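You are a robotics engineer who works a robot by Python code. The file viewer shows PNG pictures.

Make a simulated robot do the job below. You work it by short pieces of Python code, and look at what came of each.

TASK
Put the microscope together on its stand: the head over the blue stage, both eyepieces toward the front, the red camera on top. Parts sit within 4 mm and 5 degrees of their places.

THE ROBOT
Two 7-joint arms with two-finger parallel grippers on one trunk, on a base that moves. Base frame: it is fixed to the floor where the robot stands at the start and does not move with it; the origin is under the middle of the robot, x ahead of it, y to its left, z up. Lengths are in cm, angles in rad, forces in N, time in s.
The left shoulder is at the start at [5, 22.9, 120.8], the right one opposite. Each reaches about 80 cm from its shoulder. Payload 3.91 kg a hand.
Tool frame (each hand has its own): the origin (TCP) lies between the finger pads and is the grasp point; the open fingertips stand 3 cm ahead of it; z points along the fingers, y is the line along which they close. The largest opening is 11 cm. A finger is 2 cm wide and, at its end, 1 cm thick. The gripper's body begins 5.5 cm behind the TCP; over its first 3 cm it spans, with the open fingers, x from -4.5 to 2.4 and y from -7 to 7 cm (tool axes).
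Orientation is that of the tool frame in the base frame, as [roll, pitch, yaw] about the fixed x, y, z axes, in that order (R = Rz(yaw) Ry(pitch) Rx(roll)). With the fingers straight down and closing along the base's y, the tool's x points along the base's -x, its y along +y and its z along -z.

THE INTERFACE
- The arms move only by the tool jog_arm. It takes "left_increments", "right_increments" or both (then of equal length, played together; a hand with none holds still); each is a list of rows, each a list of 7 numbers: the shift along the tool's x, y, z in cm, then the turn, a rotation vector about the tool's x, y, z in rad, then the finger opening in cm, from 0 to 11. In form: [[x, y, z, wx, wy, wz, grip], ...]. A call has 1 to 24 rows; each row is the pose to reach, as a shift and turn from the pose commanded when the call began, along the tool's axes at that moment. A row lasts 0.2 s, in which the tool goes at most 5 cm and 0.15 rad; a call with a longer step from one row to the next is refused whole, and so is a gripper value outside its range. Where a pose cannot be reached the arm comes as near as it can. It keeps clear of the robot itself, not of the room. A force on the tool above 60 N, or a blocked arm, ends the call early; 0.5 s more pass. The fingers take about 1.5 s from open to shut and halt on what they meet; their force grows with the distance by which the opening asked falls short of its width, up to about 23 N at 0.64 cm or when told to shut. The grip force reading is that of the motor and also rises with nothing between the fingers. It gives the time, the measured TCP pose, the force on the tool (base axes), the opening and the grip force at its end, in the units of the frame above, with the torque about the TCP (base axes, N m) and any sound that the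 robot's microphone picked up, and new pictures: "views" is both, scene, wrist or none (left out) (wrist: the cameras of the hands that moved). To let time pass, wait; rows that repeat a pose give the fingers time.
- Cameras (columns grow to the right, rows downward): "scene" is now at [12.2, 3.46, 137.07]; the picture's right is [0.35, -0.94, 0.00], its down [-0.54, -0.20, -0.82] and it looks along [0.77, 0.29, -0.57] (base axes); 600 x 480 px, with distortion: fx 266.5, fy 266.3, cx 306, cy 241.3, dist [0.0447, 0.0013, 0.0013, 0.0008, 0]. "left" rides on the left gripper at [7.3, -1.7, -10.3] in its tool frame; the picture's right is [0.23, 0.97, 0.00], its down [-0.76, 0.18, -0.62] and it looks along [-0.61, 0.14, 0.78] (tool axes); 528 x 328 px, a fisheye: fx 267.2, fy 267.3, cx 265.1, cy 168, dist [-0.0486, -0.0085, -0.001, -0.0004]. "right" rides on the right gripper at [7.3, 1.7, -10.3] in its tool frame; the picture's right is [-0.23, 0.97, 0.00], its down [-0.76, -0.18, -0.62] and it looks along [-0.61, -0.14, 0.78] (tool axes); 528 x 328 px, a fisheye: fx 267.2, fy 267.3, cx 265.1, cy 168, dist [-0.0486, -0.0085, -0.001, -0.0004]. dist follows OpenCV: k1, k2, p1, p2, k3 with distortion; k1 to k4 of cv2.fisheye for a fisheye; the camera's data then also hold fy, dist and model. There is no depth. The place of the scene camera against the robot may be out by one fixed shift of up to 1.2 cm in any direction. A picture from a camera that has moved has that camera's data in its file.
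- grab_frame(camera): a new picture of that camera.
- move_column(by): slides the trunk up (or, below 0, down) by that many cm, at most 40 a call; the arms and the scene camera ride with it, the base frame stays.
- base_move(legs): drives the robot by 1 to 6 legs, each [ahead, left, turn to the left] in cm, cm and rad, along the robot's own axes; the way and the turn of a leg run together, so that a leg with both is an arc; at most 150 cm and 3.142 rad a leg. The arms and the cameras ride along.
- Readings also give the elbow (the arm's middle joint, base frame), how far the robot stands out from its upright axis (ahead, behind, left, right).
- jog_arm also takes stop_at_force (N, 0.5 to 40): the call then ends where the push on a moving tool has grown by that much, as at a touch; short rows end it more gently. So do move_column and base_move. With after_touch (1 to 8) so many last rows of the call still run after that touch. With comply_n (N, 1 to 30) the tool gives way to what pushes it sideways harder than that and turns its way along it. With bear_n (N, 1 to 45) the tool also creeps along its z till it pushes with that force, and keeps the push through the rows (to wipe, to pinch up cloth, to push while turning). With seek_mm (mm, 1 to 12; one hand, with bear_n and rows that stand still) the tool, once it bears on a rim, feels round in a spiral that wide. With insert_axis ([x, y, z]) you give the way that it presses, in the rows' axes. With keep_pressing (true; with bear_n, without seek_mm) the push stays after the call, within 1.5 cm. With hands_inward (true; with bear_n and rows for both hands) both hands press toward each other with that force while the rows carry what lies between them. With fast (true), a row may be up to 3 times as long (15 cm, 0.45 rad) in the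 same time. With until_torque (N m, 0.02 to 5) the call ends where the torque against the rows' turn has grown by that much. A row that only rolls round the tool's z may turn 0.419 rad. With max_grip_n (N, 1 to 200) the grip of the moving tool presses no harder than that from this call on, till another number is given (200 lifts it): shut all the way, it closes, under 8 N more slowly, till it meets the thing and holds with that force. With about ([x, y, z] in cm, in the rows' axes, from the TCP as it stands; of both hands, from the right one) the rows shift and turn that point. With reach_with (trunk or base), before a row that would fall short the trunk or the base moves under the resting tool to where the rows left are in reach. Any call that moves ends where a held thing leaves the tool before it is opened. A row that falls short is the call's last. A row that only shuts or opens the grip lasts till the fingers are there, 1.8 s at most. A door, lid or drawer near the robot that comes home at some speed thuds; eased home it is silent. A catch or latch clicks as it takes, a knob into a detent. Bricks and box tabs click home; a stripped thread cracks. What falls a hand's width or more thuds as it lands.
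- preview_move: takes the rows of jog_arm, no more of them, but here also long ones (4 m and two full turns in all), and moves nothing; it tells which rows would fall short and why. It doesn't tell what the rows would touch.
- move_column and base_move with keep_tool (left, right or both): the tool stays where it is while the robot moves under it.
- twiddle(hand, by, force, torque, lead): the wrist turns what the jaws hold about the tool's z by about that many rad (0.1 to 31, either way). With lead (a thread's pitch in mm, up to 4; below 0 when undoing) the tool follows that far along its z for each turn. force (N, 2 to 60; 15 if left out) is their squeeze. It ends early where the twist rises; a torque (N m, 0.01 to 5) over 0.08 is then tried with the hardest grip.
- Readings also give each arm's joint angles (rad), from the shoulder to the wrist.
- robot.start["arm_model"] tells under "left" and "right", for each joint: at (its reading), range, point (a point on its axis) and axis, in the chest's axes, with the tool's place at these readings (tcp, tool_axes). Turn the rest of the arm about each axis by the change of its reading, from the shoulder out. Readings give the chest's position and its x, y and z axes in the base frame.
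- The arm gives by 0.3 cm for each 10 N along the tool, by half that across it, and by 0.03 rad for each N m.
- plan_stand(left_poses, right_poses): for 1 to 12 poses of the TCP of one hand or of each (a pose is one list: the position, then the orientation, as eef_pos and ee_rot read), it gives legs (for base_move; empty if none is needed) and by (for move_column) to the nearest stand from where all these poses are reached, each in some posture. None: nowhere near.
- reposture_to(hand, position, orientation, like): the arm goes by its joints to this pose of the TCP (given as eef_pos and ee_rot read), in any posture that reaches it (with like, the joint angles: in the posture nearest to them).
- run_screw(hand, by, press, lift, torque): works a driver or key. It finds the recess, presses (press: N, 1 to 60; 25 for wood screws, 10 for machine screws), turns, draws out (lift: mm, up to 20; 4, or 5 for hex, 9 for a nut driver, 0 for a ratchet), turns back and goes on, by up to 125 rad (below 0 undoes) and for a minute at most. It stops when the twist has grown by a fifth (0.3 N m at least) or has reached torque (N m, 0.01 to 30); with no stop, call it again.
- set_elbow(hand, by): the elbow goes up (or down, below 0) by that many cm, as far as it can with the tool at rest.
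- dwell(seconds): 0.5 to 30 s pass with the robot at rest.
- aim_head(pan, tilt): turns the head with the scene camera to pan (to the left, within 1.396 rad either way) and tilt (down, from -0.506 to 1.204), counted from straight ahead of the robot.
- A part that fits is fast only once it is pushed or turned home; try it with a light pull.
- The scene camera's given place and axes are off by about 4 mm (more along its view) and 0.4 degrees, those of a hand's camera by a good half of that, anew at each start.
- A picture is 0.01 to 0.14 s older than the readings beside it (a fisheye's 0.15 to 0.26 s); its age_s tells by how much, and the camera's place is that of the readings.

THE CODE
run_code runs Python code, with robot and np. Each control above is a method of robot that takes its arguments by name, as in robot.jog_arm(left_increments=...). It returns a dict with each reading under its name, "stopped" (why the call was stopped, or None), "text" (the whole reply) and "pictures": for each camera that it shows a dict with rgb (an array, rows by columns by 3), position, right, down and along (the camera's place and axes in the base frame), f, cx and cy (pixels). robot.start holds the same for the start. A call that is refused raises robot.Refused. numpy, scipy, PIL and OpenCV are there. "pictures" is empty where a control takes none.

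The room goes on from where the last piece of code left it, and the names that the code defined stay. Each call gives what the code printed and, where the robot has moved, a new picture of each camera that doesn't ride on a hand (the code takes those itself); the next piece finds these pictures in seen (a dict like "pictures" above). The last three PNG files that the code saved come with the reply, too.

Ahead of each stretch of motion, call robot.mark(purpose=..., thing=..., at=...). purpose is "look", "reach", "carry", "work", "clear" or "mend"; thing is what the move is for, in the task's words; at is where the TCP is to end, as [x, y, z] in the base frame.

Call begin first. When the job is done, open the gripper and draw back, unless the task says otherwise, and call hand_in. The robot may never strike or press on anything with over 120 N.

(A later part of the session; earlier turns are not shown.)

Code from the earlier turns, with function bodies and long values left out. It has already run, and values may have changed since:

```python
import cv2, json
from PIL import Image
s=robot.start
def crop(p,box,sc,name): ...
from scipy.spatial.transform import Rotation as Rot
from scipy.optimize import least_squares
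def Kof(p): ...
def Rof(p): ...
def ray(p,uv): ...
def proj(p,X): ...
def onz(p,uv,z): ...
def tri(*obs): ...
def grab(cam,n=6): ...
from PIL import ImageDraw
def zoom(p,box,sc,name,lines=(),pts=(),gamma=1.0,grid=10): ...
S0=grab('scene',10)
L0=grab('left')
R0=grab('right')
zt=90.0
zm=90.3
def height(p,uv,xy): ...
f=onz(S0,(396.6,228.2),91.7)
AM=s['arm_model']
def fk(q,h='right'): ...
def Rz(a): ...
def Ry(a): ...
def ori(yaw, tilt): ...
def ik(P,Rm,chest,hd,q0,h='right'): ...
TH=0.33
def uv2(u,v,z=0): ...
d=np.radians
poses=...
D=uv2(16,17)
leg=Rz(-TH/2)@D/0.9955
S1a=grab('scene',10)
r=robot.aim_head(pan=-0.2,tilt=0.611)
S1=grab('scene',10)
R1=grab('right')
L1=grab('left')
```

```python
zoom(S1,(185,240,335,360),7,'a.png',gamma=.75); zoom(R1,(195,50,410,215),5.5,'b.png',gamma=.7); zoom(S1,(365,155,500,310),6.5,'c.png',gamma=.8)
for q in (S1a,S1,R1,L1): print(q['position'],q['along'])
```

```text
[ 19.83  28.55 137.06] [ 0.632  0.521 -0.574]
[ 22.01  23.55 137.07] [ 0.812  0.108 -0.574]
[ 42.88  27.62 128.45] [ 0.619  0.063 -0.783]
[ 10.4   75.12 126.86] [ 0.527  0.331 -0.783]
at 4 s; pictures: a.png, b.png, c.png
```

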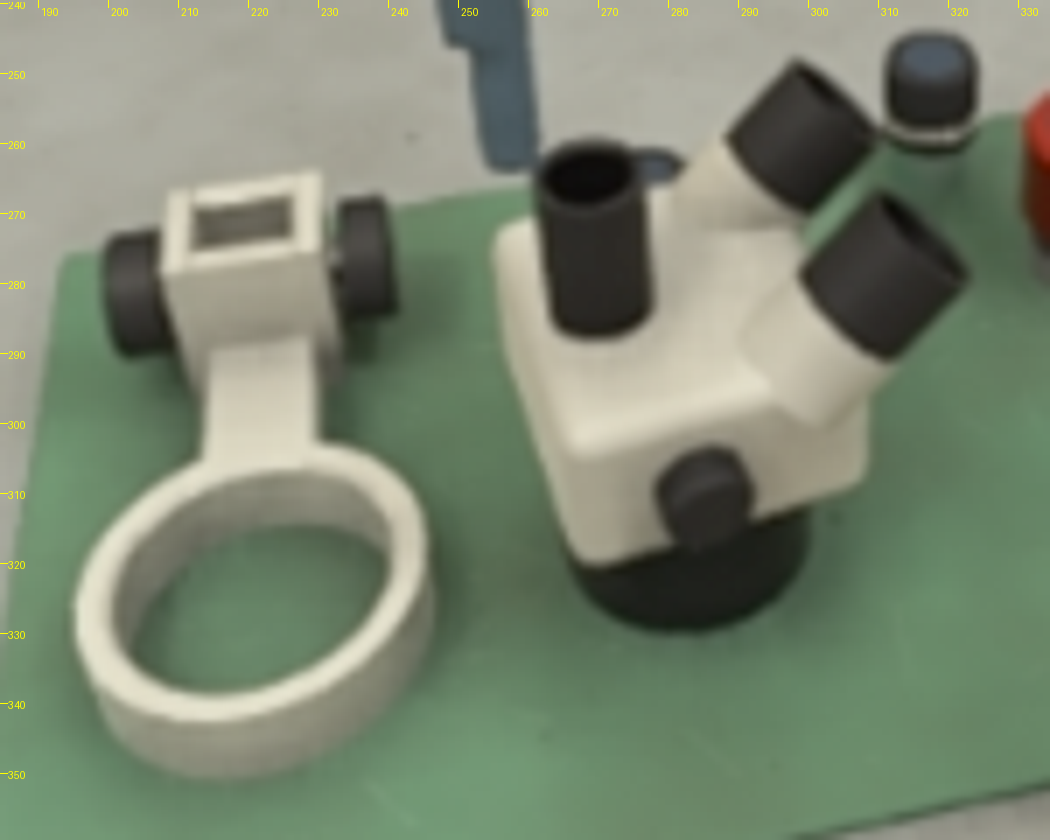

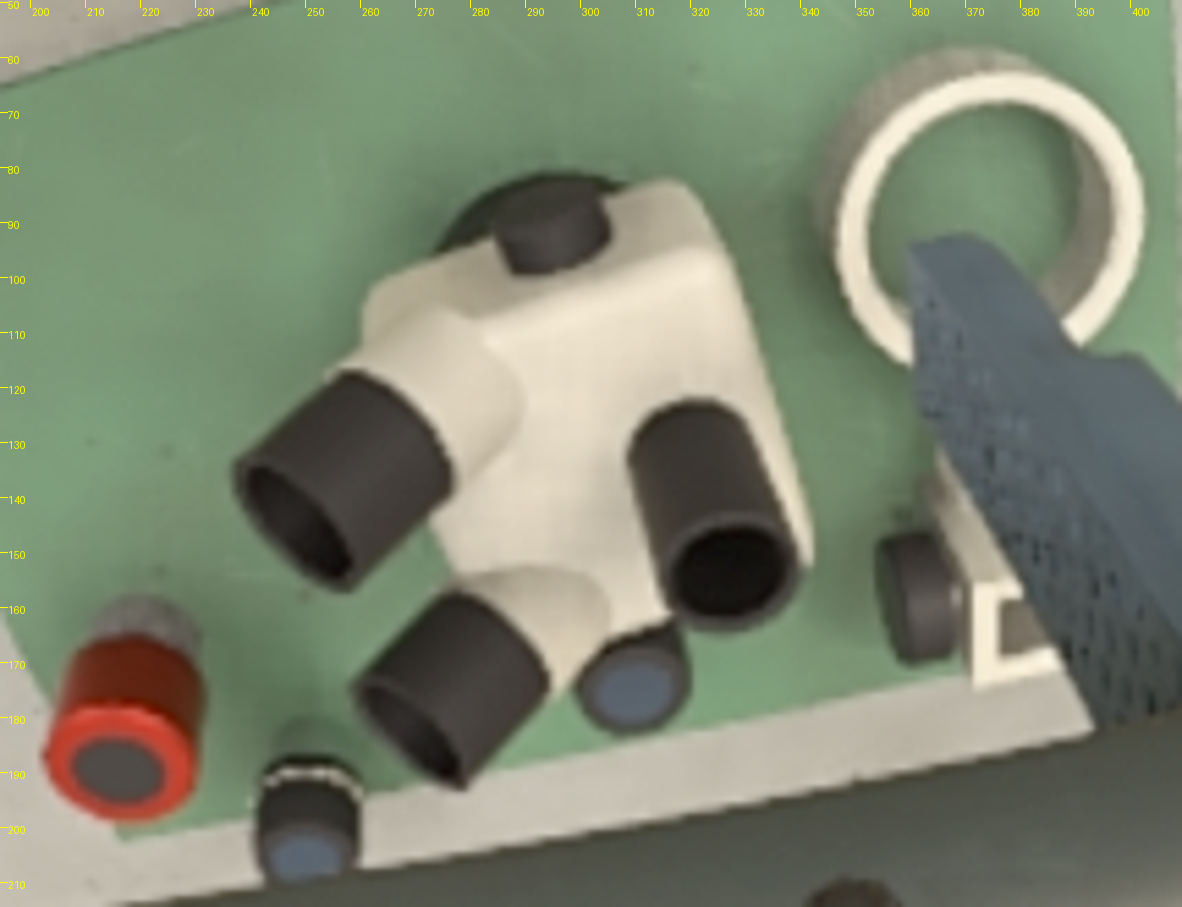

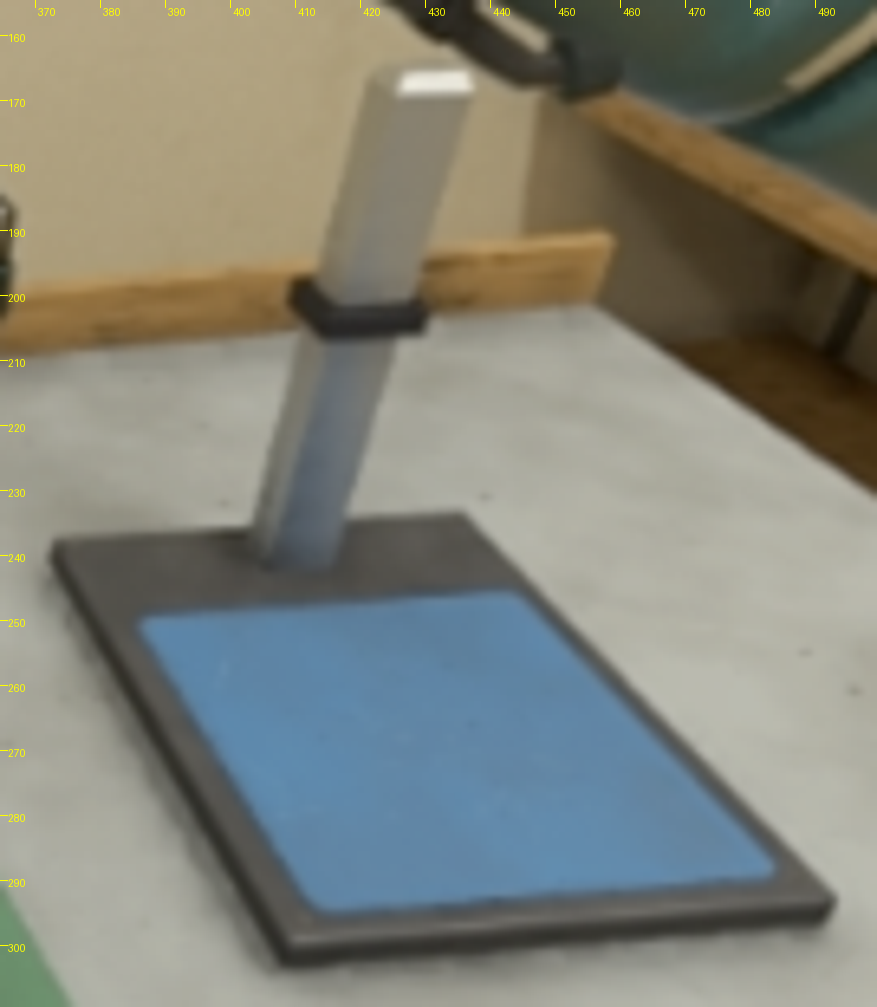

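```python
T={'mat FL':[(S0,(169.8,295.3)),(L0,(220,141.9)),(S1,(176,387.5)),(R1,(404,23.5)),(L1,(59,105))],
'mat FR':[(S0,(342,294.3)),(L0,(61.7,166.8)),(S1,(392,338.5)),(R1,(156.5,80))],
'mat BR':[(S0,(331.5,230)),(R1,(216,202))],
'photo top':[(S0,(247,217.2)),(R0,(522.5,152.5)),(S1,(268.3,264.7)),(R1,(327.3,153.3))],
'cam top':[(S0,(320,227.7)),(S1,(340.5,257.3)),(R1,(216,189.5))],
'ep1 top':[(S0,(305,219.6)),(S1,(317.5,247.8)),(R1,(250,205.3))],
'ep2 top':[(S1,(276,263.3)),(R1,(309.2,175.2))],
'blk BR':[(S0,(230.3,221.7)),(S1,(230.2,264.2)),(R1,(371.6,174.2))],
'blk FR':[(S0,(227.5,229)),(S1,(230.4,275.2)),(R1,(371,156))],
'ring c':[(S0,(211.5,260.6)),(S1,(220.5,322.7)),(R1,(374.5,91))],
'post top':[(S0,(412.6,157)),(S1,(431.6,167.1))],
'collar FR top':[(S0,(413,189)),(S1,(430.5,202))],
'base FLb':[(S0,(369,273)),(R0,(365.5,164.5)),(S1,(407.7,303.5)),(R1,(137,131))],
'base FRb':[(S0,(451,279)),(R0,(274,199.3)),(S1,(491.7,296.7)),(R1,(69,148))],
'near tube':[(S0,(283.7,229.2)),(R0,(490.3,157.3)),(S1,(316.8,273)),(R1,(248.5,144.5))],
'far tube':[(S0,(281.5,216)),(R0,(492,178.6)),(S1,(304,253.3)),(R1,(269.3,183))],
'body BL top':[(S0,(240.5,246.5)),(S1,(266.7,304)),(R1,(324,96))],
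'knob':[(S0,(255,256)),(S1,(286.3,312.5))],
}
for k,v in T.items():
    X,e=tri(*v);print(k,X,[x.tolist() for x in e])
zoom(L1,(0,95,90,215),8,'a.png',gamma=.7); zoom(S1a,(320,150,600,420),3.6,'b.png',gamma=.8,grid=20)
```

```text
mat FL [42.87  48.838 90.379] [[0.8, 0.1], [0.1, -1.9], [-1.0, -2.4], [0.0, -0.0], [-0.2, -0.4]]
mat FR [57.463 11.194 89.873] [[-0.1, 0.4], [-0.3, -1.1], [-2.3, -1.1], [-2.1, 1.1]]
mat BR [83.258 21.34  90.364] [[-0.5, 0.5], [-0.6, 0.9]]
photo top [ 58.281  35.525 105.692] [[-0.4, 0.7], [0.3, 0.3], [-1.1, -0.5], [-2.8, 0.3]]
cam top [73.526 22.227 96.742] [[-0.3, 0.6], [-1.1, -0.2], [-2.0, 0.9]]
ep1 top [77.08  28.123 96.334] [[-0.3, 0.3], [-0.9, 0.2], [-1.8, 0.9]]
ep2 top [67.368 36.564 98.334] [[-0.5, -0.1], [-0.8, -0.1]]
blk BR [66.875 47.238 97.397] [[0.0, 0.1], [-0.3, -0.3], [-0.4, -0.4]]
blk FR [63.559 45.984 97.14 ] [[0.1, 0.1], [-0.3, -0.4], [-0.4, -0.4]]
ring c [54.426 45.318 92.876] [[0.7, 0.4], [-0.6, -1.1], [0.2, -1.1]]
post top [ 88.917   1.977 114.456] [[0.0, -0.0], [-0.0, 0.1]]
collar FR top [ 88.56   -0.046 105.661] [[-0.2, 0.5], [0.2, -0.6]]
base FLb [66.649  6.618 90.577] [[-0.9, -0.1], [-1.4, 0.4], [-1.8, -0.5], [-1.7, -0.6]]
base FRb [ 71.365 -12.457  90.759] [[-2.0, -0.1], [-2.5, 1.0], [-2.1, -0.5], [-1.1, -0.7]]
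near tube [ 59.363  26.895 103.669] [[-1.1, 0.6], [-0.3, 1.2], [-2.2, -0.3], [-4.8, -0.2]]
far tube [ 64.865  29.954 103.686] [[-0.9, 0.5], [-0.1, 1.0], [-1.4, 0.2], [-3.4, 0.3]]
body BL top [ 53.747  35.188 100.482] [[0.1, 0.4], [-1.7, -1.1], [-2.4, -1.0]]
knob [53.115 31.218 99.303] [[-0.1, 0.1], [0.1, -0.2]]
at 4 s; pictures: a.png, b.png
```

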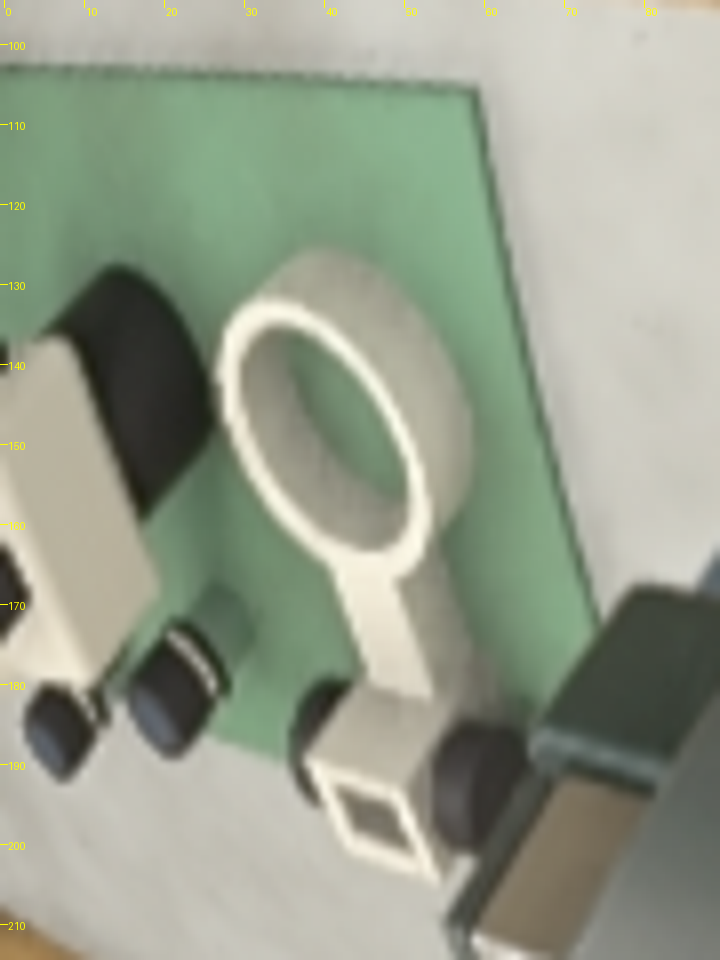

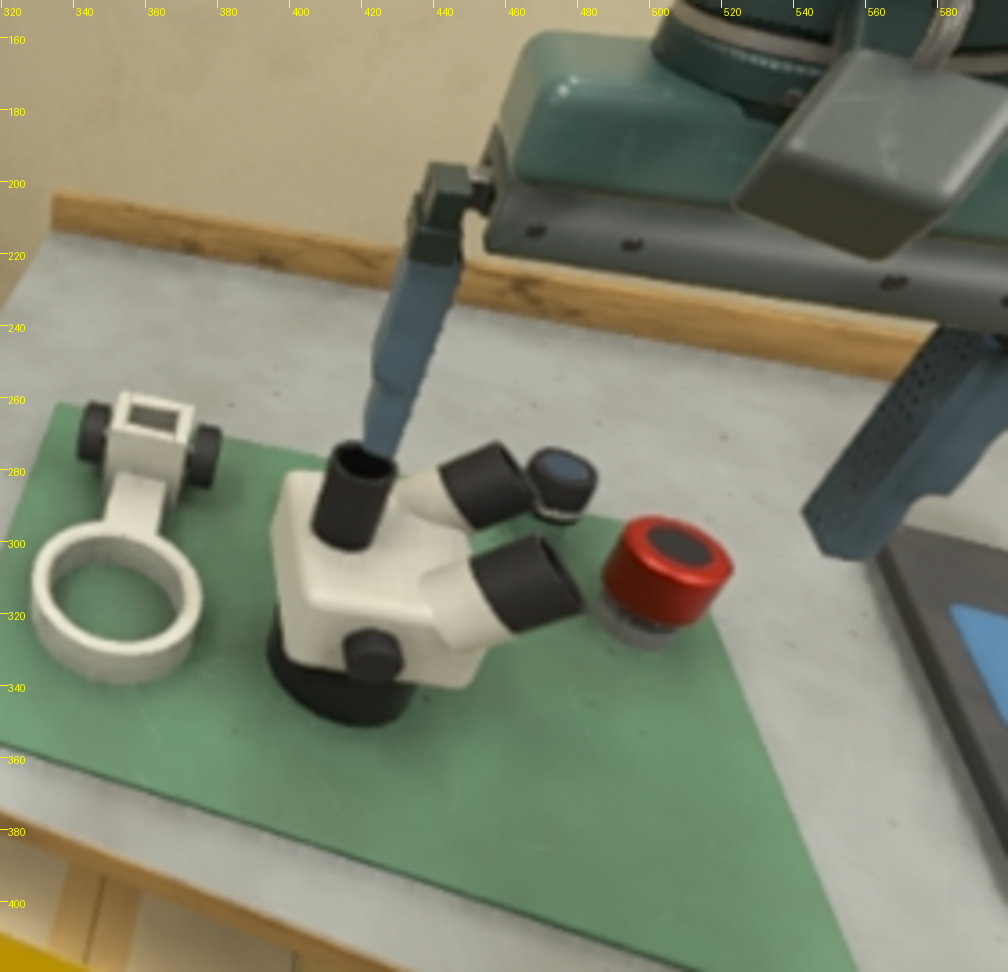

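```python
from scipy.ndimage import map_coordinates, gaussian_filter
import time
P={};PRI={}
def par(k,v,sd): P[k]=float(v);PRI[k]=(float(v),sd)
def pose_par(n,x,y,z,yaw,sd=(2,2,.001,1e-4,1e-4,.2),rx=0,ry=0):
    for k,v,e in zip(('x','y','z','rx','ry','yaw'),(x,y,z,rx,ry,yaw),sd): par(n+'.'+k,v,e)
for c,st,sr in (('scene',.4,.007),('left',.22,.004),('right',.22,.004)):
    for i in range(3): par(f'{c}.t{i}',0,st*(1.3 if i==2 else .8));par(f'{c}.r{i}',0,sr)
for i in range(3): par(f'scene.s{i}',0,.5)
par('odo.x',0,.15);par('odo.y',0,.15);par('odo.a',0,.003)
par('zt',90.1,1);par('mt',.3,.1)
for k,v in dict(bx=1.85,by=2.35,bh=6.9,hx=1.1,hy=1.6,d=11.4,R=4.7,r=3.85,rh=2.6,nw=1.5,kr=1.8,k0=2.8,k1=4.4,kz=4.4).items(): par('H.'+k,v,.4)
for k,v in dict(fr=3.7,fh=5.2,xf=4.4,xb=3.9,by=4.9,bt=10.3,px=1.9,pr=1.5,pi=1.2,pt=15.4,ex=5.6,ey=3.2,ez=13.5,er=1.75,ei=1.4,el=3.2,kx=.6,kz=8.2,kr=1.2,ky=5.9,rr=.6).items(): par('D.'+k,v,.5)
par('D.ea',np.pi/4,.1)
for k,v in dict(sf=21.7,sb=3,sw=10,sh=1.5,bf=20.5,bb=3.3,bw=8.8,px=1,py=1.5,pt=23.8,cx=1.7,cy=2.2,c0=14,c1=15.2).items(): par('S.'+k,v,.7)
for k,v in dict(br=1.35,bh=2.6,r=1.7,t=6.2,lr=1.1).items(): par('E.'+k,v,.4)
for k,v in dict(br=1.2,bh=2.6,r=2.25,t=6.5,lr=1.35).items(): par('C.'+k,v,.4)
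par('M.a',14.1,1);par('M.b',20.2,1)
pose_par('mat',63.2,35.1,0,d(20.7));pose_par('H0',65.0,49.1,0,d(20));pose_par('D0',59.4,33.8,0,d(118));pose_par('S0',90.3,2.1,0,d(14.6))
for n,x,y in (('E1',77.1,28.1),('E2',69.1,37.3),('C0',73.5,22.2)): pose_par(n,x,y,0,0,sd=(2,2,.001,1e-4,1e-4,1e-4))
ex,ey,ez=np.eye(3); A=np.array
def prims(kind,P):
    g=lambda k:P[kind+'.'+k]; o=[]
    box=lambda lo,hi,rr=0,solid=True,use='all':o.append(('box',A(lo,float),A(hi,float),rr,solid,use))
    cyl=lambda p,a,r,L,use,ri=0,solid=True:o.append(('cyl',A(p,float),A(a,float),r,L,use,ri,solid))
    if kind=='M': box([-g('a'),-g('b'),-.01],[g('a'),g('b'),P['mt']],use='top',solid=False)
    if kind=='H':
        box([-g('bx'),-g('by'),0],[g('bx'),g('by'),g('bh')]); box([-g('hx'),-g('hy'),0],[g('hx'),g('hy'),g('bh')],solid=False,use='top')
        box([-g('d')+g('R')-.1,-g('nw'),0],[-g('bx'),g('nw'),g('rh')],use='x')
        cyl([-g('d'),0,0],ez,g('R'),g('rh'),'01si',g('r'))
        for sg in(1,-1): cyl([0,sg*g('k0'),g('kz')],sg*ey,g('kr'),g('k1')-g('k0'),'s')
    if kind=='D':
        cyl([0,0,0],ez,g('fr'),g('fh'),'0s'); box([-g('xf'),-g('by'),g('fh')],[g('xb'),g('by'),g('bt')],g('rr'))
        cyl([g('px'),0,g('bt')],ez,g('pr'),g('pt')-g('bt'),'01si',g('pi'))
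        a=A([-np.sin(g('ea')),0,np.cos(g('ea'))])
        for sg in(1,-1):
            m=A([-g('ex'),sg*g('ey'),g('ez')]); cyl(m-a*g('el'),a,g('er'),g('el'),'01si',g('ei')); cyl(m-a*6.5,a,g('er')-.05,6.5-g('el'),'')
            cyl([g('kx'),sg*g('by'),g('kz')],sg*ey,g('kr'),g('ky')-g('by'),'01s')
    if kind=='S':
        box([-g('sf'),-g('sw'),0],[g('sb'),g('sw'),g('sh')],.25); box([-g('bf'),-g('bw'),0],[-g('bb'),g('bw'),g('sh')+.05],solid=False,use='top')
        box([-g('px'),-g('py'),g('sh')],[g('px'),g('py'),g('pt')],P.get('S.rr',.1)); box([-g('cx'),-g('cy'),g('c0')],[g('cx'),g('cy'),g('c1')],.15)
    if kind in 'EC':
        cyl([0,0,0],ez,g('br'),g('bh'),'0s'); cyl([0,0,g('bh')],ez,g('r'),g('t')-g('bh')-.3,'0s'); cyl([0,0,g('t')-.3],ez,g('lr'),.3,'1')
    return o
def perp(a):
    u=np.cross(a,ey if abs(a[1])<.9 else ex);u/=np.linalg.norm(u);return u,np.cross(a,u)
NT=np.linspace(.12,.88,9); ANG=np.linspace(0,2*np.pi,32,endpoint=False); CA=np.cos(ANG)[:,None];SA=np.sin(ANG)[:,None]
def samples(pr,c):
    X=[];Tn=[];V=[]
    def line(a,b,v=True): X.append(a+NT[:,None]*(b-a));Tn.append(np.broadcast_to(b-a,(len(NT),3)));V.append(np.full(len(NT),v))
    for q in pr:
        if q[0]=='box':
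            _,lo,hi,rr,solid,use=q
            for ax in range(3):
                if use=='x' and ax!=0 or use=='top' and ax==2: continue
                i,j=[k for k in range(3) if k!=ax]
                for si in(-1,1):
                    for sj in(-1,1):
                        if use=='top' and sj<0: continue
                        a=np.zeros(3);a[i]=(hi[i] if si>0 else lo[i])-si*rr;a[j]=(hi[j] if sj>0 else lo[j])-sj*rr;v=True
                        if rr:
                            wi,wj=c[i]-a[i],c[j]-a[j];nn=np.hypot(wi,wj);ni,nj=-wj/nn,wi/nn
                            if ni*si+nj*sj<0: ni,nj=-ni,-nj
                            v=ni*si>=0 and nj*sj>=0;a[i]+=rr*ni;a[j]+=rr*nj
                        b=a.copy();a[ax]=lo[ax]+rr;b[ax]=hi[ax]-rr;line(a,b,v)
        else:
            _,p,a,r,L,use,ri,solid=q
            if not use: continue
            u,v=perp(a)
            for key,cc,rad in(('0',p,r),('1',p+a*L,r),('i',p+a*L,ri),('j',p,ri)):
                if key in use: X.append(cc+rad*(CA*u+SA*v));Tn.append(-SA*u+CA*v);V.append(np.ones(len(ANG),bool))
            if 's' in use:
                w=c-p;wu,wv=w@u,w@v;a0=np.arctan2(wv,wu);da=np.arccos(min(1,r/np.hypot(wu,wv)))
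                for sg in(1,-1):
                    n=np.cos(a0+sg*da)*u+np.sin(a0+sg*da)*v;line(p+r*n,p+r*n+a*L,da>.5)
    return np.vstack(X),np.vstack(Tn),np.concatenate(V)
def inside(pr,Y,e=.04):
    m=np.zeros(Y.shape[:-1],bool)
    for q in pr:
        if q[0]=='box' and q[4]:
            rr=q[3]
            if rr>e: m|=np.linalg.norm(np.maximum(np.maximum(q[1]+rr-Y,Y-q[2]+rr),0),axis=-1)<rr-e
            else: m|=((Y>q[1]+e)&(Y<q[2]-e)).all(-1)
        if q[0]=='cyl' and q[7]:
            w=Y-q[1];h=w@q[2];rd=np.linalg.norm(w-h[...,None]*q[2],axis=-1);m|=(h>e)&(h<q[4]-e)&(rd<q[3]-e)&(rd>=(q[6]+e if q[6] else 0))
    return m
def grip_prims(gap):
    o=[('box',A([-4.5,-7.2,-14]),A([2.7,7.2,-5.3]),0,True,'')]
    for sg in(1,-1):
        for t,z0,z1 in((1.2,0,3.2),(2.0,-5.5,.8)):
            y=sorted([sg*(gap/2-.05),sg*(gap/2+t)]);o.append(('box',A([-1.25,y[0],z0]),A([1.25,y[1],z1]),0,True,''))
    return o
def tool(r,h='right'): return A(r[h+'_eef_pos'],float),Rot.from_euler('xyz',r[h+'_ee_rot']).as_matrix(),r[h+'_finger_gap']
VIEWS={}
def addview(n,p,cam,r,parts,odo=False):
    VIEWS[n]=dict(p=p,cam=cam,parts=dict(parts),odo=odo,tools={h:tool(r,h) for h in('left','right')},hd=r['robot x, y, heading'][2] if 'robot x, y, heading' in r else TH,n=n,R=Rof(p))
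    for i in range(3): par(f'v{n}.t{i}',0,.04);par(f'v{n}.r{i}',0,.0012)
def rv(v): return cv2.Rodrigues(A(v,float))[0]
def camof(n,P=P):
    V=VIEWS[n];p=dict(V['p']);c=V['cam'];R=V['R'];g=lambda s:A([P[s+str(i)] for i in range(3)])
    pos=p['position']+R@g(c+'.t')+g(f'v{n}.t');R=rv(g(f'v{n}.r'))@R@rv(g(c+'.r'))
    if c=='scene': pos=pos+Rz(V['hd'])@g('scene.s')
    if V['odo']: Q=rv([0,0,P['odo.a']]);pos=Q@pos+[P['odo.x'],P['odo.y'],0];R=Q@R
    p['position']=pos;p['right'],p['down'],p['along']=R.T;return p
CAMT=A([7.3,1.7,-10.3])
def poseof(name,P=P,V=None):
    g=lambda k:P[name+'.'+k];R=rv([0,0,g('yaw')])@rv([g('rx'),g('ry'),0]);t=A([g('x'),g('y'),g('z')])
    if name in HELD:
        R0_,t0=HELD[name];tp,tR,_=V['tools']['right']
        t,R=tp+tR@(t0+R0_@t),tR@R0_@R
        if V['cam']=='right':
            n=V['n'];Q=rv([P[f'v{n}.r{i}'] for i in range(3)]);c=V['p']['position'];t=c+Q@(t-c)+[P[f'v{n}.t{i}'] for i in range(3)];R=Q@R
        return t,R
    t[2]+=P['zt']+(0 if name in('mat','S0') else P['mt']) if name in ONTABLE else 0
    return t,R
HELD={};ONTABLE={'mat','S0','H0','D0','E1','E2','C0'}
def vsamples(n,P,only=None):
    V=VIEWS[n];p=camof(n,P);out={}
    for name,kind in V['parts'].items():
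        if only is not None and name not in only: continue
        t,R=poseof(name,P,V);X,Tn,ok=samples(prims(kind,P),R.T@(p['position']-t));out[name]=(X@R.T+t,Tn@R.T,ok)
    return p,out
STEPS=np.r_[np.arange(.08,3,.1),np.arange(3,18,.25),np.arange(18,70,.5)]
def visible(n,p,X):
    V=VIEWS[n];w=p['position']-X;dist=np.linalg.norm(w,axis=1);w/=dist[:,None]
    Y=X[:,None]+w[:,None]*np.minimum(STEPS[None],dist[:,None])[...,None];m=np.zeros(len(X),bool)
    for name,kind in V['parts'].items():
        t,R=poseof(name,P,V);m|=inside(prims(kind,P),(Y[:,:110]-t)@R).any(1)
    for h,(tp,tR,gap) in V['tools'].items(): m|=inside(grip_prims(gap),(Y-tp)@tR,-.1).any(1)
    uv=proj(p,X);H,W=p['rgb'].shape[:2]
    ok=~m&(uv[:,0]>3)&(uv[:,0]<W-4)&(uv[:,1]>3)&(uv[:,1]<H-4)&(-w@p['along']>.3)
    if p['model']=='fisheye': ok&=np.hypot(uv[:,0]-265,uv[:,1]-168)<268
    for poly in V.get('mask',[]): ok&=A([cv2.pointPolygonTest(A(poly,np.float32),(float(a),float(b)),False)<0 for a,b in uv])
    return ok
def measure(n,rng,only=None,thr=5):
    p,out=vsamples(n,P,only);im=p['rgb'].astype(float);M={}
    for name,(X,Tn,ok) in out.items():
        idx=np.where(ok)[0];idx=idx[visible(n,p,X[idx])]
        if not len(idx): continue
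        uv=proj(p,X[idx]);t=proj(p,X[idx]+.02*Tn[idx]/np.linalg.norm(Tn[idx],axis=1)[:,None])-uv;t/=np.linalg.norm(t,axis=1)[:,None]+1e-12;nr=np.c_[-t[:,1],t[:,0]]
        ss=np.arange(-rng-.75,rng+.76,.25);Q=uv[:,None,None]+nr[:,None,None]*ss[None,:,None,None]+t[:,None,None]*A([-.7,0,.7])[None,None,:,None]
        pf=np.stack([map_coordinates(im[...,c],[Q[...,1],Q[...,0]],order=3,mode='nearest').mean(2) for c in range(3)],-1)
        G=np.linalg.norm(pf[:,4:]-pf[:,:-4],axis=-1)/1.73;s2=ss[2:-2]
        pk=(G[:,1:-1]>=G[:,:-2])&(G[:,1:-1]>G[:,2:])&(G[:,1:-1]>thr)
        sc=np.where(pk,G[:,1:-1]**.5*np.exp(-.5*(s2[1:-1]/(rng*.6))**2),0);k=sc.argmax(1)+1;good=sc.max(1)>0;ii=np.arange(len(k))
        a,b,c=G[ii,k-1],G[ii,k],G[ii,k+1];off=s2[k]+.25*.5*(a-c)/np.minimum(a-2*b+c,-1e-9)
        if good.any(): M[name]=(idx[good],(uv+nr*off[:,None])[good],nr[good],np.minimum(1,b[good]/18))
    VIEWS[n]['M']=M
def vres(n,P,only=None):
    V=VIEWS[n];M=V['M'];p,out=vsamples(n,P,[k for k in M if only is None or k in only]);o={}
    for name in out:
        idx,m,nr,w=M[name];o[name]=((proj(p,out[name][0][idx])-m)*nr).sum(1)*w/.5
    for j,(name,fn,uv,sd) in enumerate(V.get('pts',[])):
        if only is None or name in only:
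            t,R=poseof(name,P,V);o[(name,j)]=(proj(p,t+R@A(fn(P)))-uv)/sd
    return o
def fit(views,keys,rngs=(3,2,1.5),only=None,quiet=False):
    keys=[k for k in keys if PRI[k][1]>.0011]
    for rng in rngs:
        for n in views: measure(n,rng,only)
        Js=[];rs=[]
        for n in views:
            V=VIEWS[n];r0=vres(n,P)
            if not r0: continue
            sl={};a=0
            for k,v in r0.items(): sl[k]=slice(a,a+len(v));a+=len(v)
            J=np.zeros((a,len(keys)))
            for j,k in enumerate(keys):
                pre=k.split('.')[0]
                if pre in(V['cam'],'v'+n,'zt','mt') or pre=='odo' and V['odo']: on=None
                else:
                    on=[nm for nm,kd in V['parts'].items() if pre in(nm,kd)]
                    if not on: continue
                Q=dict(P);Q[k]+=1e-4
                for nm,v in vres(n,Q,on).items(): J[sl[nm],j]=(v-r0[nm])/1e-4
            J[np.abs(J).max(1)>5e3]=0
            Js.append(J);rs.append(np.concatenate(list(r0.values())))
        J=np.vstack(Js);r=np.concatenate(rs);sd=A([PRI[k][1] for k in keys]);x0=A([P[k]-PRI[k][0] for k in keys]);dx=np.zeros(len(keys))
        for it in range(12):
            e=r+J@dx;w=1/(1+(e/(rng*.5))**2);Hs=J.T@(J*w[:,None])*.5+np.diag(1/sd**2);dx=np.linalg.solve(Hs,-J.T@(w*r)*.5-x0/sd**2)
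        for k,v in zip(keys,dx): P[k]+=v
        if not quiet: print('rng',rng,'n',len(r),'med px',round(np.median(np.abs(e))*.5,3))
    global SD; SD=dict(zip(keys,np.sqrt(np.diag(np.linalg.inv(Hs)))))
def show(*pre):
    for a in pre: print(a,' '.join(f"{k.split('.')[-1]}={P[k]:.3f}"+(f"({SD[k]:.3f})" if k in SD else '') for k in P if k.split('.')[0]==a and PRI[k][1]>.0011))
def K(*pre): return [k for k in P if k.split('.')[0] in pre]
def overlay(n,box,sc,name,gamma=.75):
    p,out=vsamples(n,P);pts=[]
    for nm,(X,Tn,ok) in out.items(): X=X[ok];pts+=list(proj(p,X[visible(n,p,X)])) if visible(n,p,X).any() else []
    zoom(p,box,sc,name,gamma=gamma,grid=20);im=Image.open(name);dr=ImageDraw.Draw(im)
    for u,v in pts: x,y=(u+.5-box[0])*sc,(v+.5-box[1])*sc;dr.ellipse([x-1,y-1,x+1,y+1],fill=(255,0,255))
    im.save(name)
W0=dict(mat='M',S0='S',H0='H',D0='D',E1='E',E2='E',C0='C')
for n,p_,c in(('S0v',S0,'scene'),('L0',L0,'left'),('R0',R0,'right')): addview(n,p_,c,s,W0,True)
for n,p_,c in(('S1a',S1a,'scene'),('S1',S1,'scene'),('L1',L1,'left'),('R1',R1,'right')): addview(n,p_,c,r,W0)
nm={id(V['p']):n for n,V in VIEWS.items()}
use=[k for k in T if k not in('ep2 top','knob','near tube','far tube','body BL top')]
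ck=K('scene','left','right','odo')
def f(x):
    Q=dict(P);Q.update(zip(ck,x));cs={n:camof(n,Q) for n in VIEWS};o=[x/A([PRI[k][1] for k in ck])]
    for k in use:
        ob=[(cs[nm[id(p)]],uv) for p,uv in T[k]];X,_=tri(*ob);o+=[(proj(p,X)-uv)/.5 for p,uv in ob]
    return np.concatenate(o)
t0=time.time();rr=least_squares(f,np.zeros(len(ck)),x_scale=A([PRI[k][1] for k in ck]),diff_step=None,max_nfev=8);P.update(zip(ck,rr.x));SD={};show('scene','left','right','odo')
for k,v in T.items():
    X,e=tri(*[(camof(nm[id(p)]),uv) for p,uv in v]);print(k,X,[x.tolist() for x in e])
overlay('S1',(170,150,500,390),3.4,'a.png');overlay('R1',(195,50,410,215),5.5,'b.png');print(time.time()-t0)
```

```text
scene t0=-0.405 r0=-0.005 t1=-0.144 r1=0.004 t2=0.777 r2=-0.002 s0=0.365 s1=0.436 s2=-0.124
left t0=-0.028 r0=0.001 t1=-0.019 r1=-0.000 t2=-0.048 r2=-0.002
right t0=-0.048 r0=-0.001 t1=0.001 r1=0.003 t2=-0.041 r2=0.002
odo x=-0.051 y=-0.023 a=0.002
mat FL [42.902 48.87  90.531] [[0.1, 0.2], [0.1, -0.1], [-0.4, 0.0], [-0.1, 0.1], [-0.2, 0.2]]
mat FR [57.085 11.836 90.477] [[-0.2, 0.1], [0.1, -0.0], [-0.1, -0.1], [-0.5, 0.2]]
mat BR [82.578 21.625 90.769] [[0.0, -0.0], [0.0, -0.1]]
photo top [ 58.319  35.867 105.62 ] [[-0.4, 0.0], [-0.1, -0.1], [0.1, -0.2], [-0.4, 0.1]]
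cam top [73.183 22.669 96.909] [[-0.1, 0.1], [0.2, -0.1], [0.1, 0.1]]
ep1 top [76.964 28.512 96.271] [[-0.0, -0.1], [0.1, 0.2], [0.1, 0.1]]
ep2 top [67.923 37.044 97.759] [[0.4, 0.1], [0.6, 0.1]]
blk BR [67.524 47.91  96.679] [[0.2, -0.0], [-0.2, -0.1], [0.0, -0.3]]
blk FR [64.045 46.55  96.568] [[0.2, -0.0], [-0.1, 0.0], [0.1, -0.1]]
ring c [54.596 45.614 92.744] [[0.5, 0.1], [-0.0, -0.3], [0.7, -0.4]]
post top [ 89.208   2.881 113.951] [[0.1, -0.1], [-0.0, 0.1]]
collar FR top [ 88.834   0.824 105.215] [[-0.2, 0.5], [0.2, -0.5]]
base FLb [66.696  7.127 90.574] [[0.1, -0.0], [0.0, 0.0], [0.1, -0.2], [0.3, -0.3]]
base FRb [ 71.333 -11.807  90.827] [[-0.5, 0.1], [-0.2, 0.5], [0.4, -0.1], [0.2, -0.4]]
near tube [ 59.402  27.299 103.616] [[-0.7, 0.1], [-0.2, 0.7], [-0.4, 0.1], [-1.5, -0.1]]
far tube [ 64.913  30.346 103.59 ] [[-0.5, -0.1], [-0.2, 0.3], [-0.0, 0.3], [-0.6, 0.0]]
body BL top [ 53.852  35.528 100.399] [[0.1, 0.1], [-0.4, -0.3], [-0.4, -0.3]]
knob [53.846 32.02  98.637] [[-0.0, 0.0], [0.0, -0.0]]
2.4185755252838135
at 4 s; pictures: a.png, b.png
```

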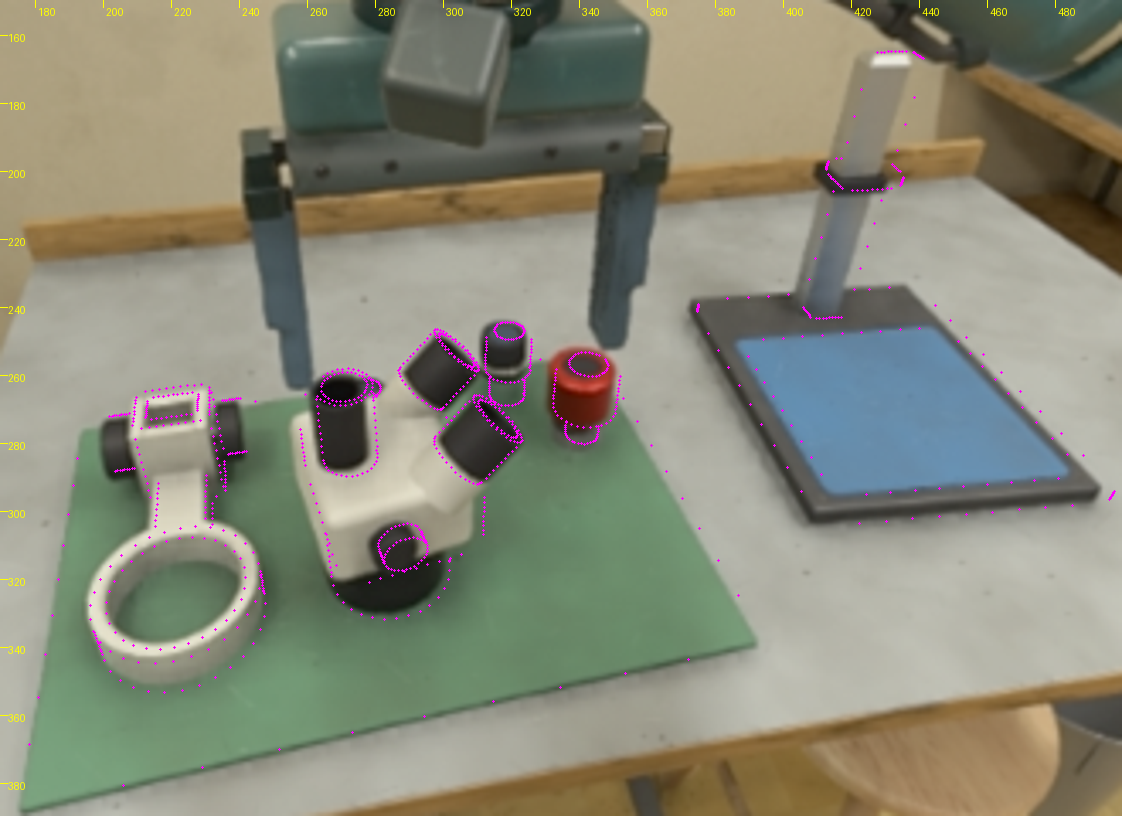

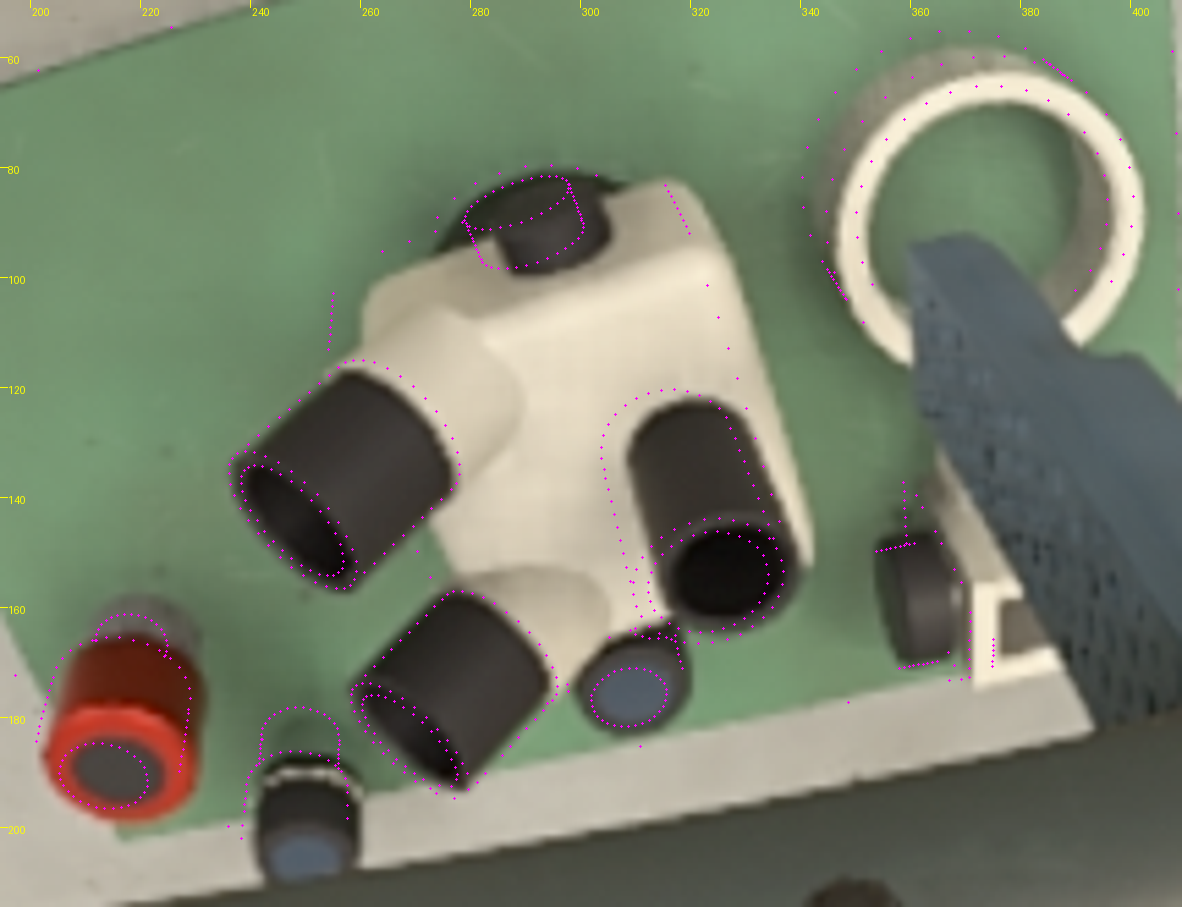

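```python
def setp(dct):
    for k,v in dct.items(): P[k]=v;PRI[k]=(v,PRI[k][1])
setp({'zt':90.3,'M.a':13.7,'M.b':19.8,'mat.x':62.8,'mat.y':35.25,'H0.x':65.0,'H0.y':49.4,'H.bh':6.1,'H.rh':2.2,'H.d':11.1,'H.kz':4,'D0.x':59.4,'D0.y':34.1,'D.xf':4,'D.xb':4,'D.by':4.7,'D.pr':1.35,'D.pi':1.1,'D.px':2.1,'D.pt':15.0,'D.bt':10,'D.fh':5,'D.ez':13.1,'D.ex':5.9,'D.kz':8,'D.kx':.8,
'S0.x':89.2,'S0.y':2.9,'S.sw':9.8,'S.sf':20.9,'S.bf':19.8,'S.bw':8.6,'S.pt':23.6,'S.c0':13.7,'S.c1':14.9,'S.py':1.4,'S.cy':2.,'E1.x':76.95,'E1.y':28.5,'E2.x':69.2,'E2.y':37.5,'E.t':5.7,'E.bh':2.4,'C0.x':73.2,'C0.y':22.65,'C.t':6.3,'C.br':1.7})
t0=time.time()
allv=list(VIEWS)
fit(allv,K('mat','M','zt','H','H0','D','D0','S','S0','E','E1','E2','C','C0'),rngs=(3,2.5))
fit(allv,list(P),rngs=(2,1.5,1.2))
show('scene','left','right','odo','zt','mt','mat','M','H','H0','D','D0','S','S0','E','E1','E2','C','C0');print(time.time()-t0)
overlay('S1',(170,150,500,390),3.6,'a.png');overlay('R1',(195,50,410,215),5.5,'b.png');overlay('S0v',(165,140,465,305),4,'c.png')
```

```text
rng 3 n 4726 med px 0.271
rng 2.5 n 4673 med px 0.254
rng 2 n 4696 med px 0.164
rng 1.5 n 4594 med px 0.152
rng 1.2 n 4480 med px 0.145
scene t0=-0.419(0.127) r0=-0.002(0.002) t1=-0.040(0.250) r1=0.005(0.002) t2=0.533(0.214) r2=-0.001(0.002) s0=0.575(0.193) s1=0.349(0.183) s2=-0.202(0.320)
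left t0=0.099(0.153) r0=0.001(0.003) t1=-0.107(0.143) r1=-0.002(0.003) t2=-0.106(0.216) r2=-0.001(0.002)
right t0=-0.115(0.147) r0=-0.002(0.002) t1=0.048(0.144) r1=0.001(0.002) t2=-0.071(0.208) r2=0.001(0.002)
odo x=-0.030(0.093) y=0.123(0.107) a=0.000(0.001)
zt zt=90.582(0.245)
mt mt=0.372(0.067)
mat x=62.802(0.231) y=35.207(0.163) yaw=0.365(0.003)
M a=13.844(0.076) b=19.801(0.074)
H bx=1.973(0.038) by=2.393(0.018) bh=5.843(0.062) hx=1.070(0.041) hy=1.565(0.025) d=11.169(0.081) R=4.654(0.022) r=3.806(0.021) rh=2.388(0.040) nw=1.583(0.024) kr=2.018(0.017) k0=2.800(0.400) k1=4.400(0.400) kz=3.518(0.068)
H0 x=65.012(0.238) y=49.371(0.165) yaw=0.367(0.003)
D fr=3.659(0.024) fh=5.070(0.063) xf=4.181(0.044) xb=4.211(0.035) by=4.604(0.034) bt=10.262(0.056) px=2.017(0.030) pr=1.426(0.012) pi=1.309(0.019) pt=14.955(0.065) ex=6.053(0.035) ey=3.074(0.016) ez=12.620(0.058) er=1.782(0.011) ei=1.742(0.024) el=2.957(0.020) kx=0.841(0.029) kz=7.653(0.051) kr=1.252(0.011) ky=5.501(0.042) rr=0.814(0.090) ea=0.826(0.006)
D0 x=59.382(0.212) y=34.056(0.157) yaw=2.077(0.003)
S sf=21.674(0.118) sb=2.997(0.121) sw=9.837(0.048) sh=1.552(0.059) bf=20.519(0.125) bb=3.494(0.119) bw=8.470(0.051) px=0.825(0.104) py=1.634(0.051) pt=23.430(0.109) cx=1.778(0.080) cy=2.119(0.039) c0=13.420(0.087) c1=14.727(0.117)
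S0 x=90.037(0.330) y=3.047(0.248) yaw=0.257(0.003)
E br=1.445(0.031) bh=2.300(0.059) r=1.753(0.021) t=5.532(0.051) lr=1.631(0.023)
E1 x=77.103(0.276) y=28.468(0.183)
E2 x=69.129(0.248) y=37.439(0.167)
C br=1.818(0.040) bh=2.774(0.079) r=2.305(0.019) t=6.366(0.064) lr=1.396(0.018)
C0 x=72.978(0.262) y=22.629(0.185)
13.887297630310059
at 4 s; pictures: a.png, b.png, c.png
```

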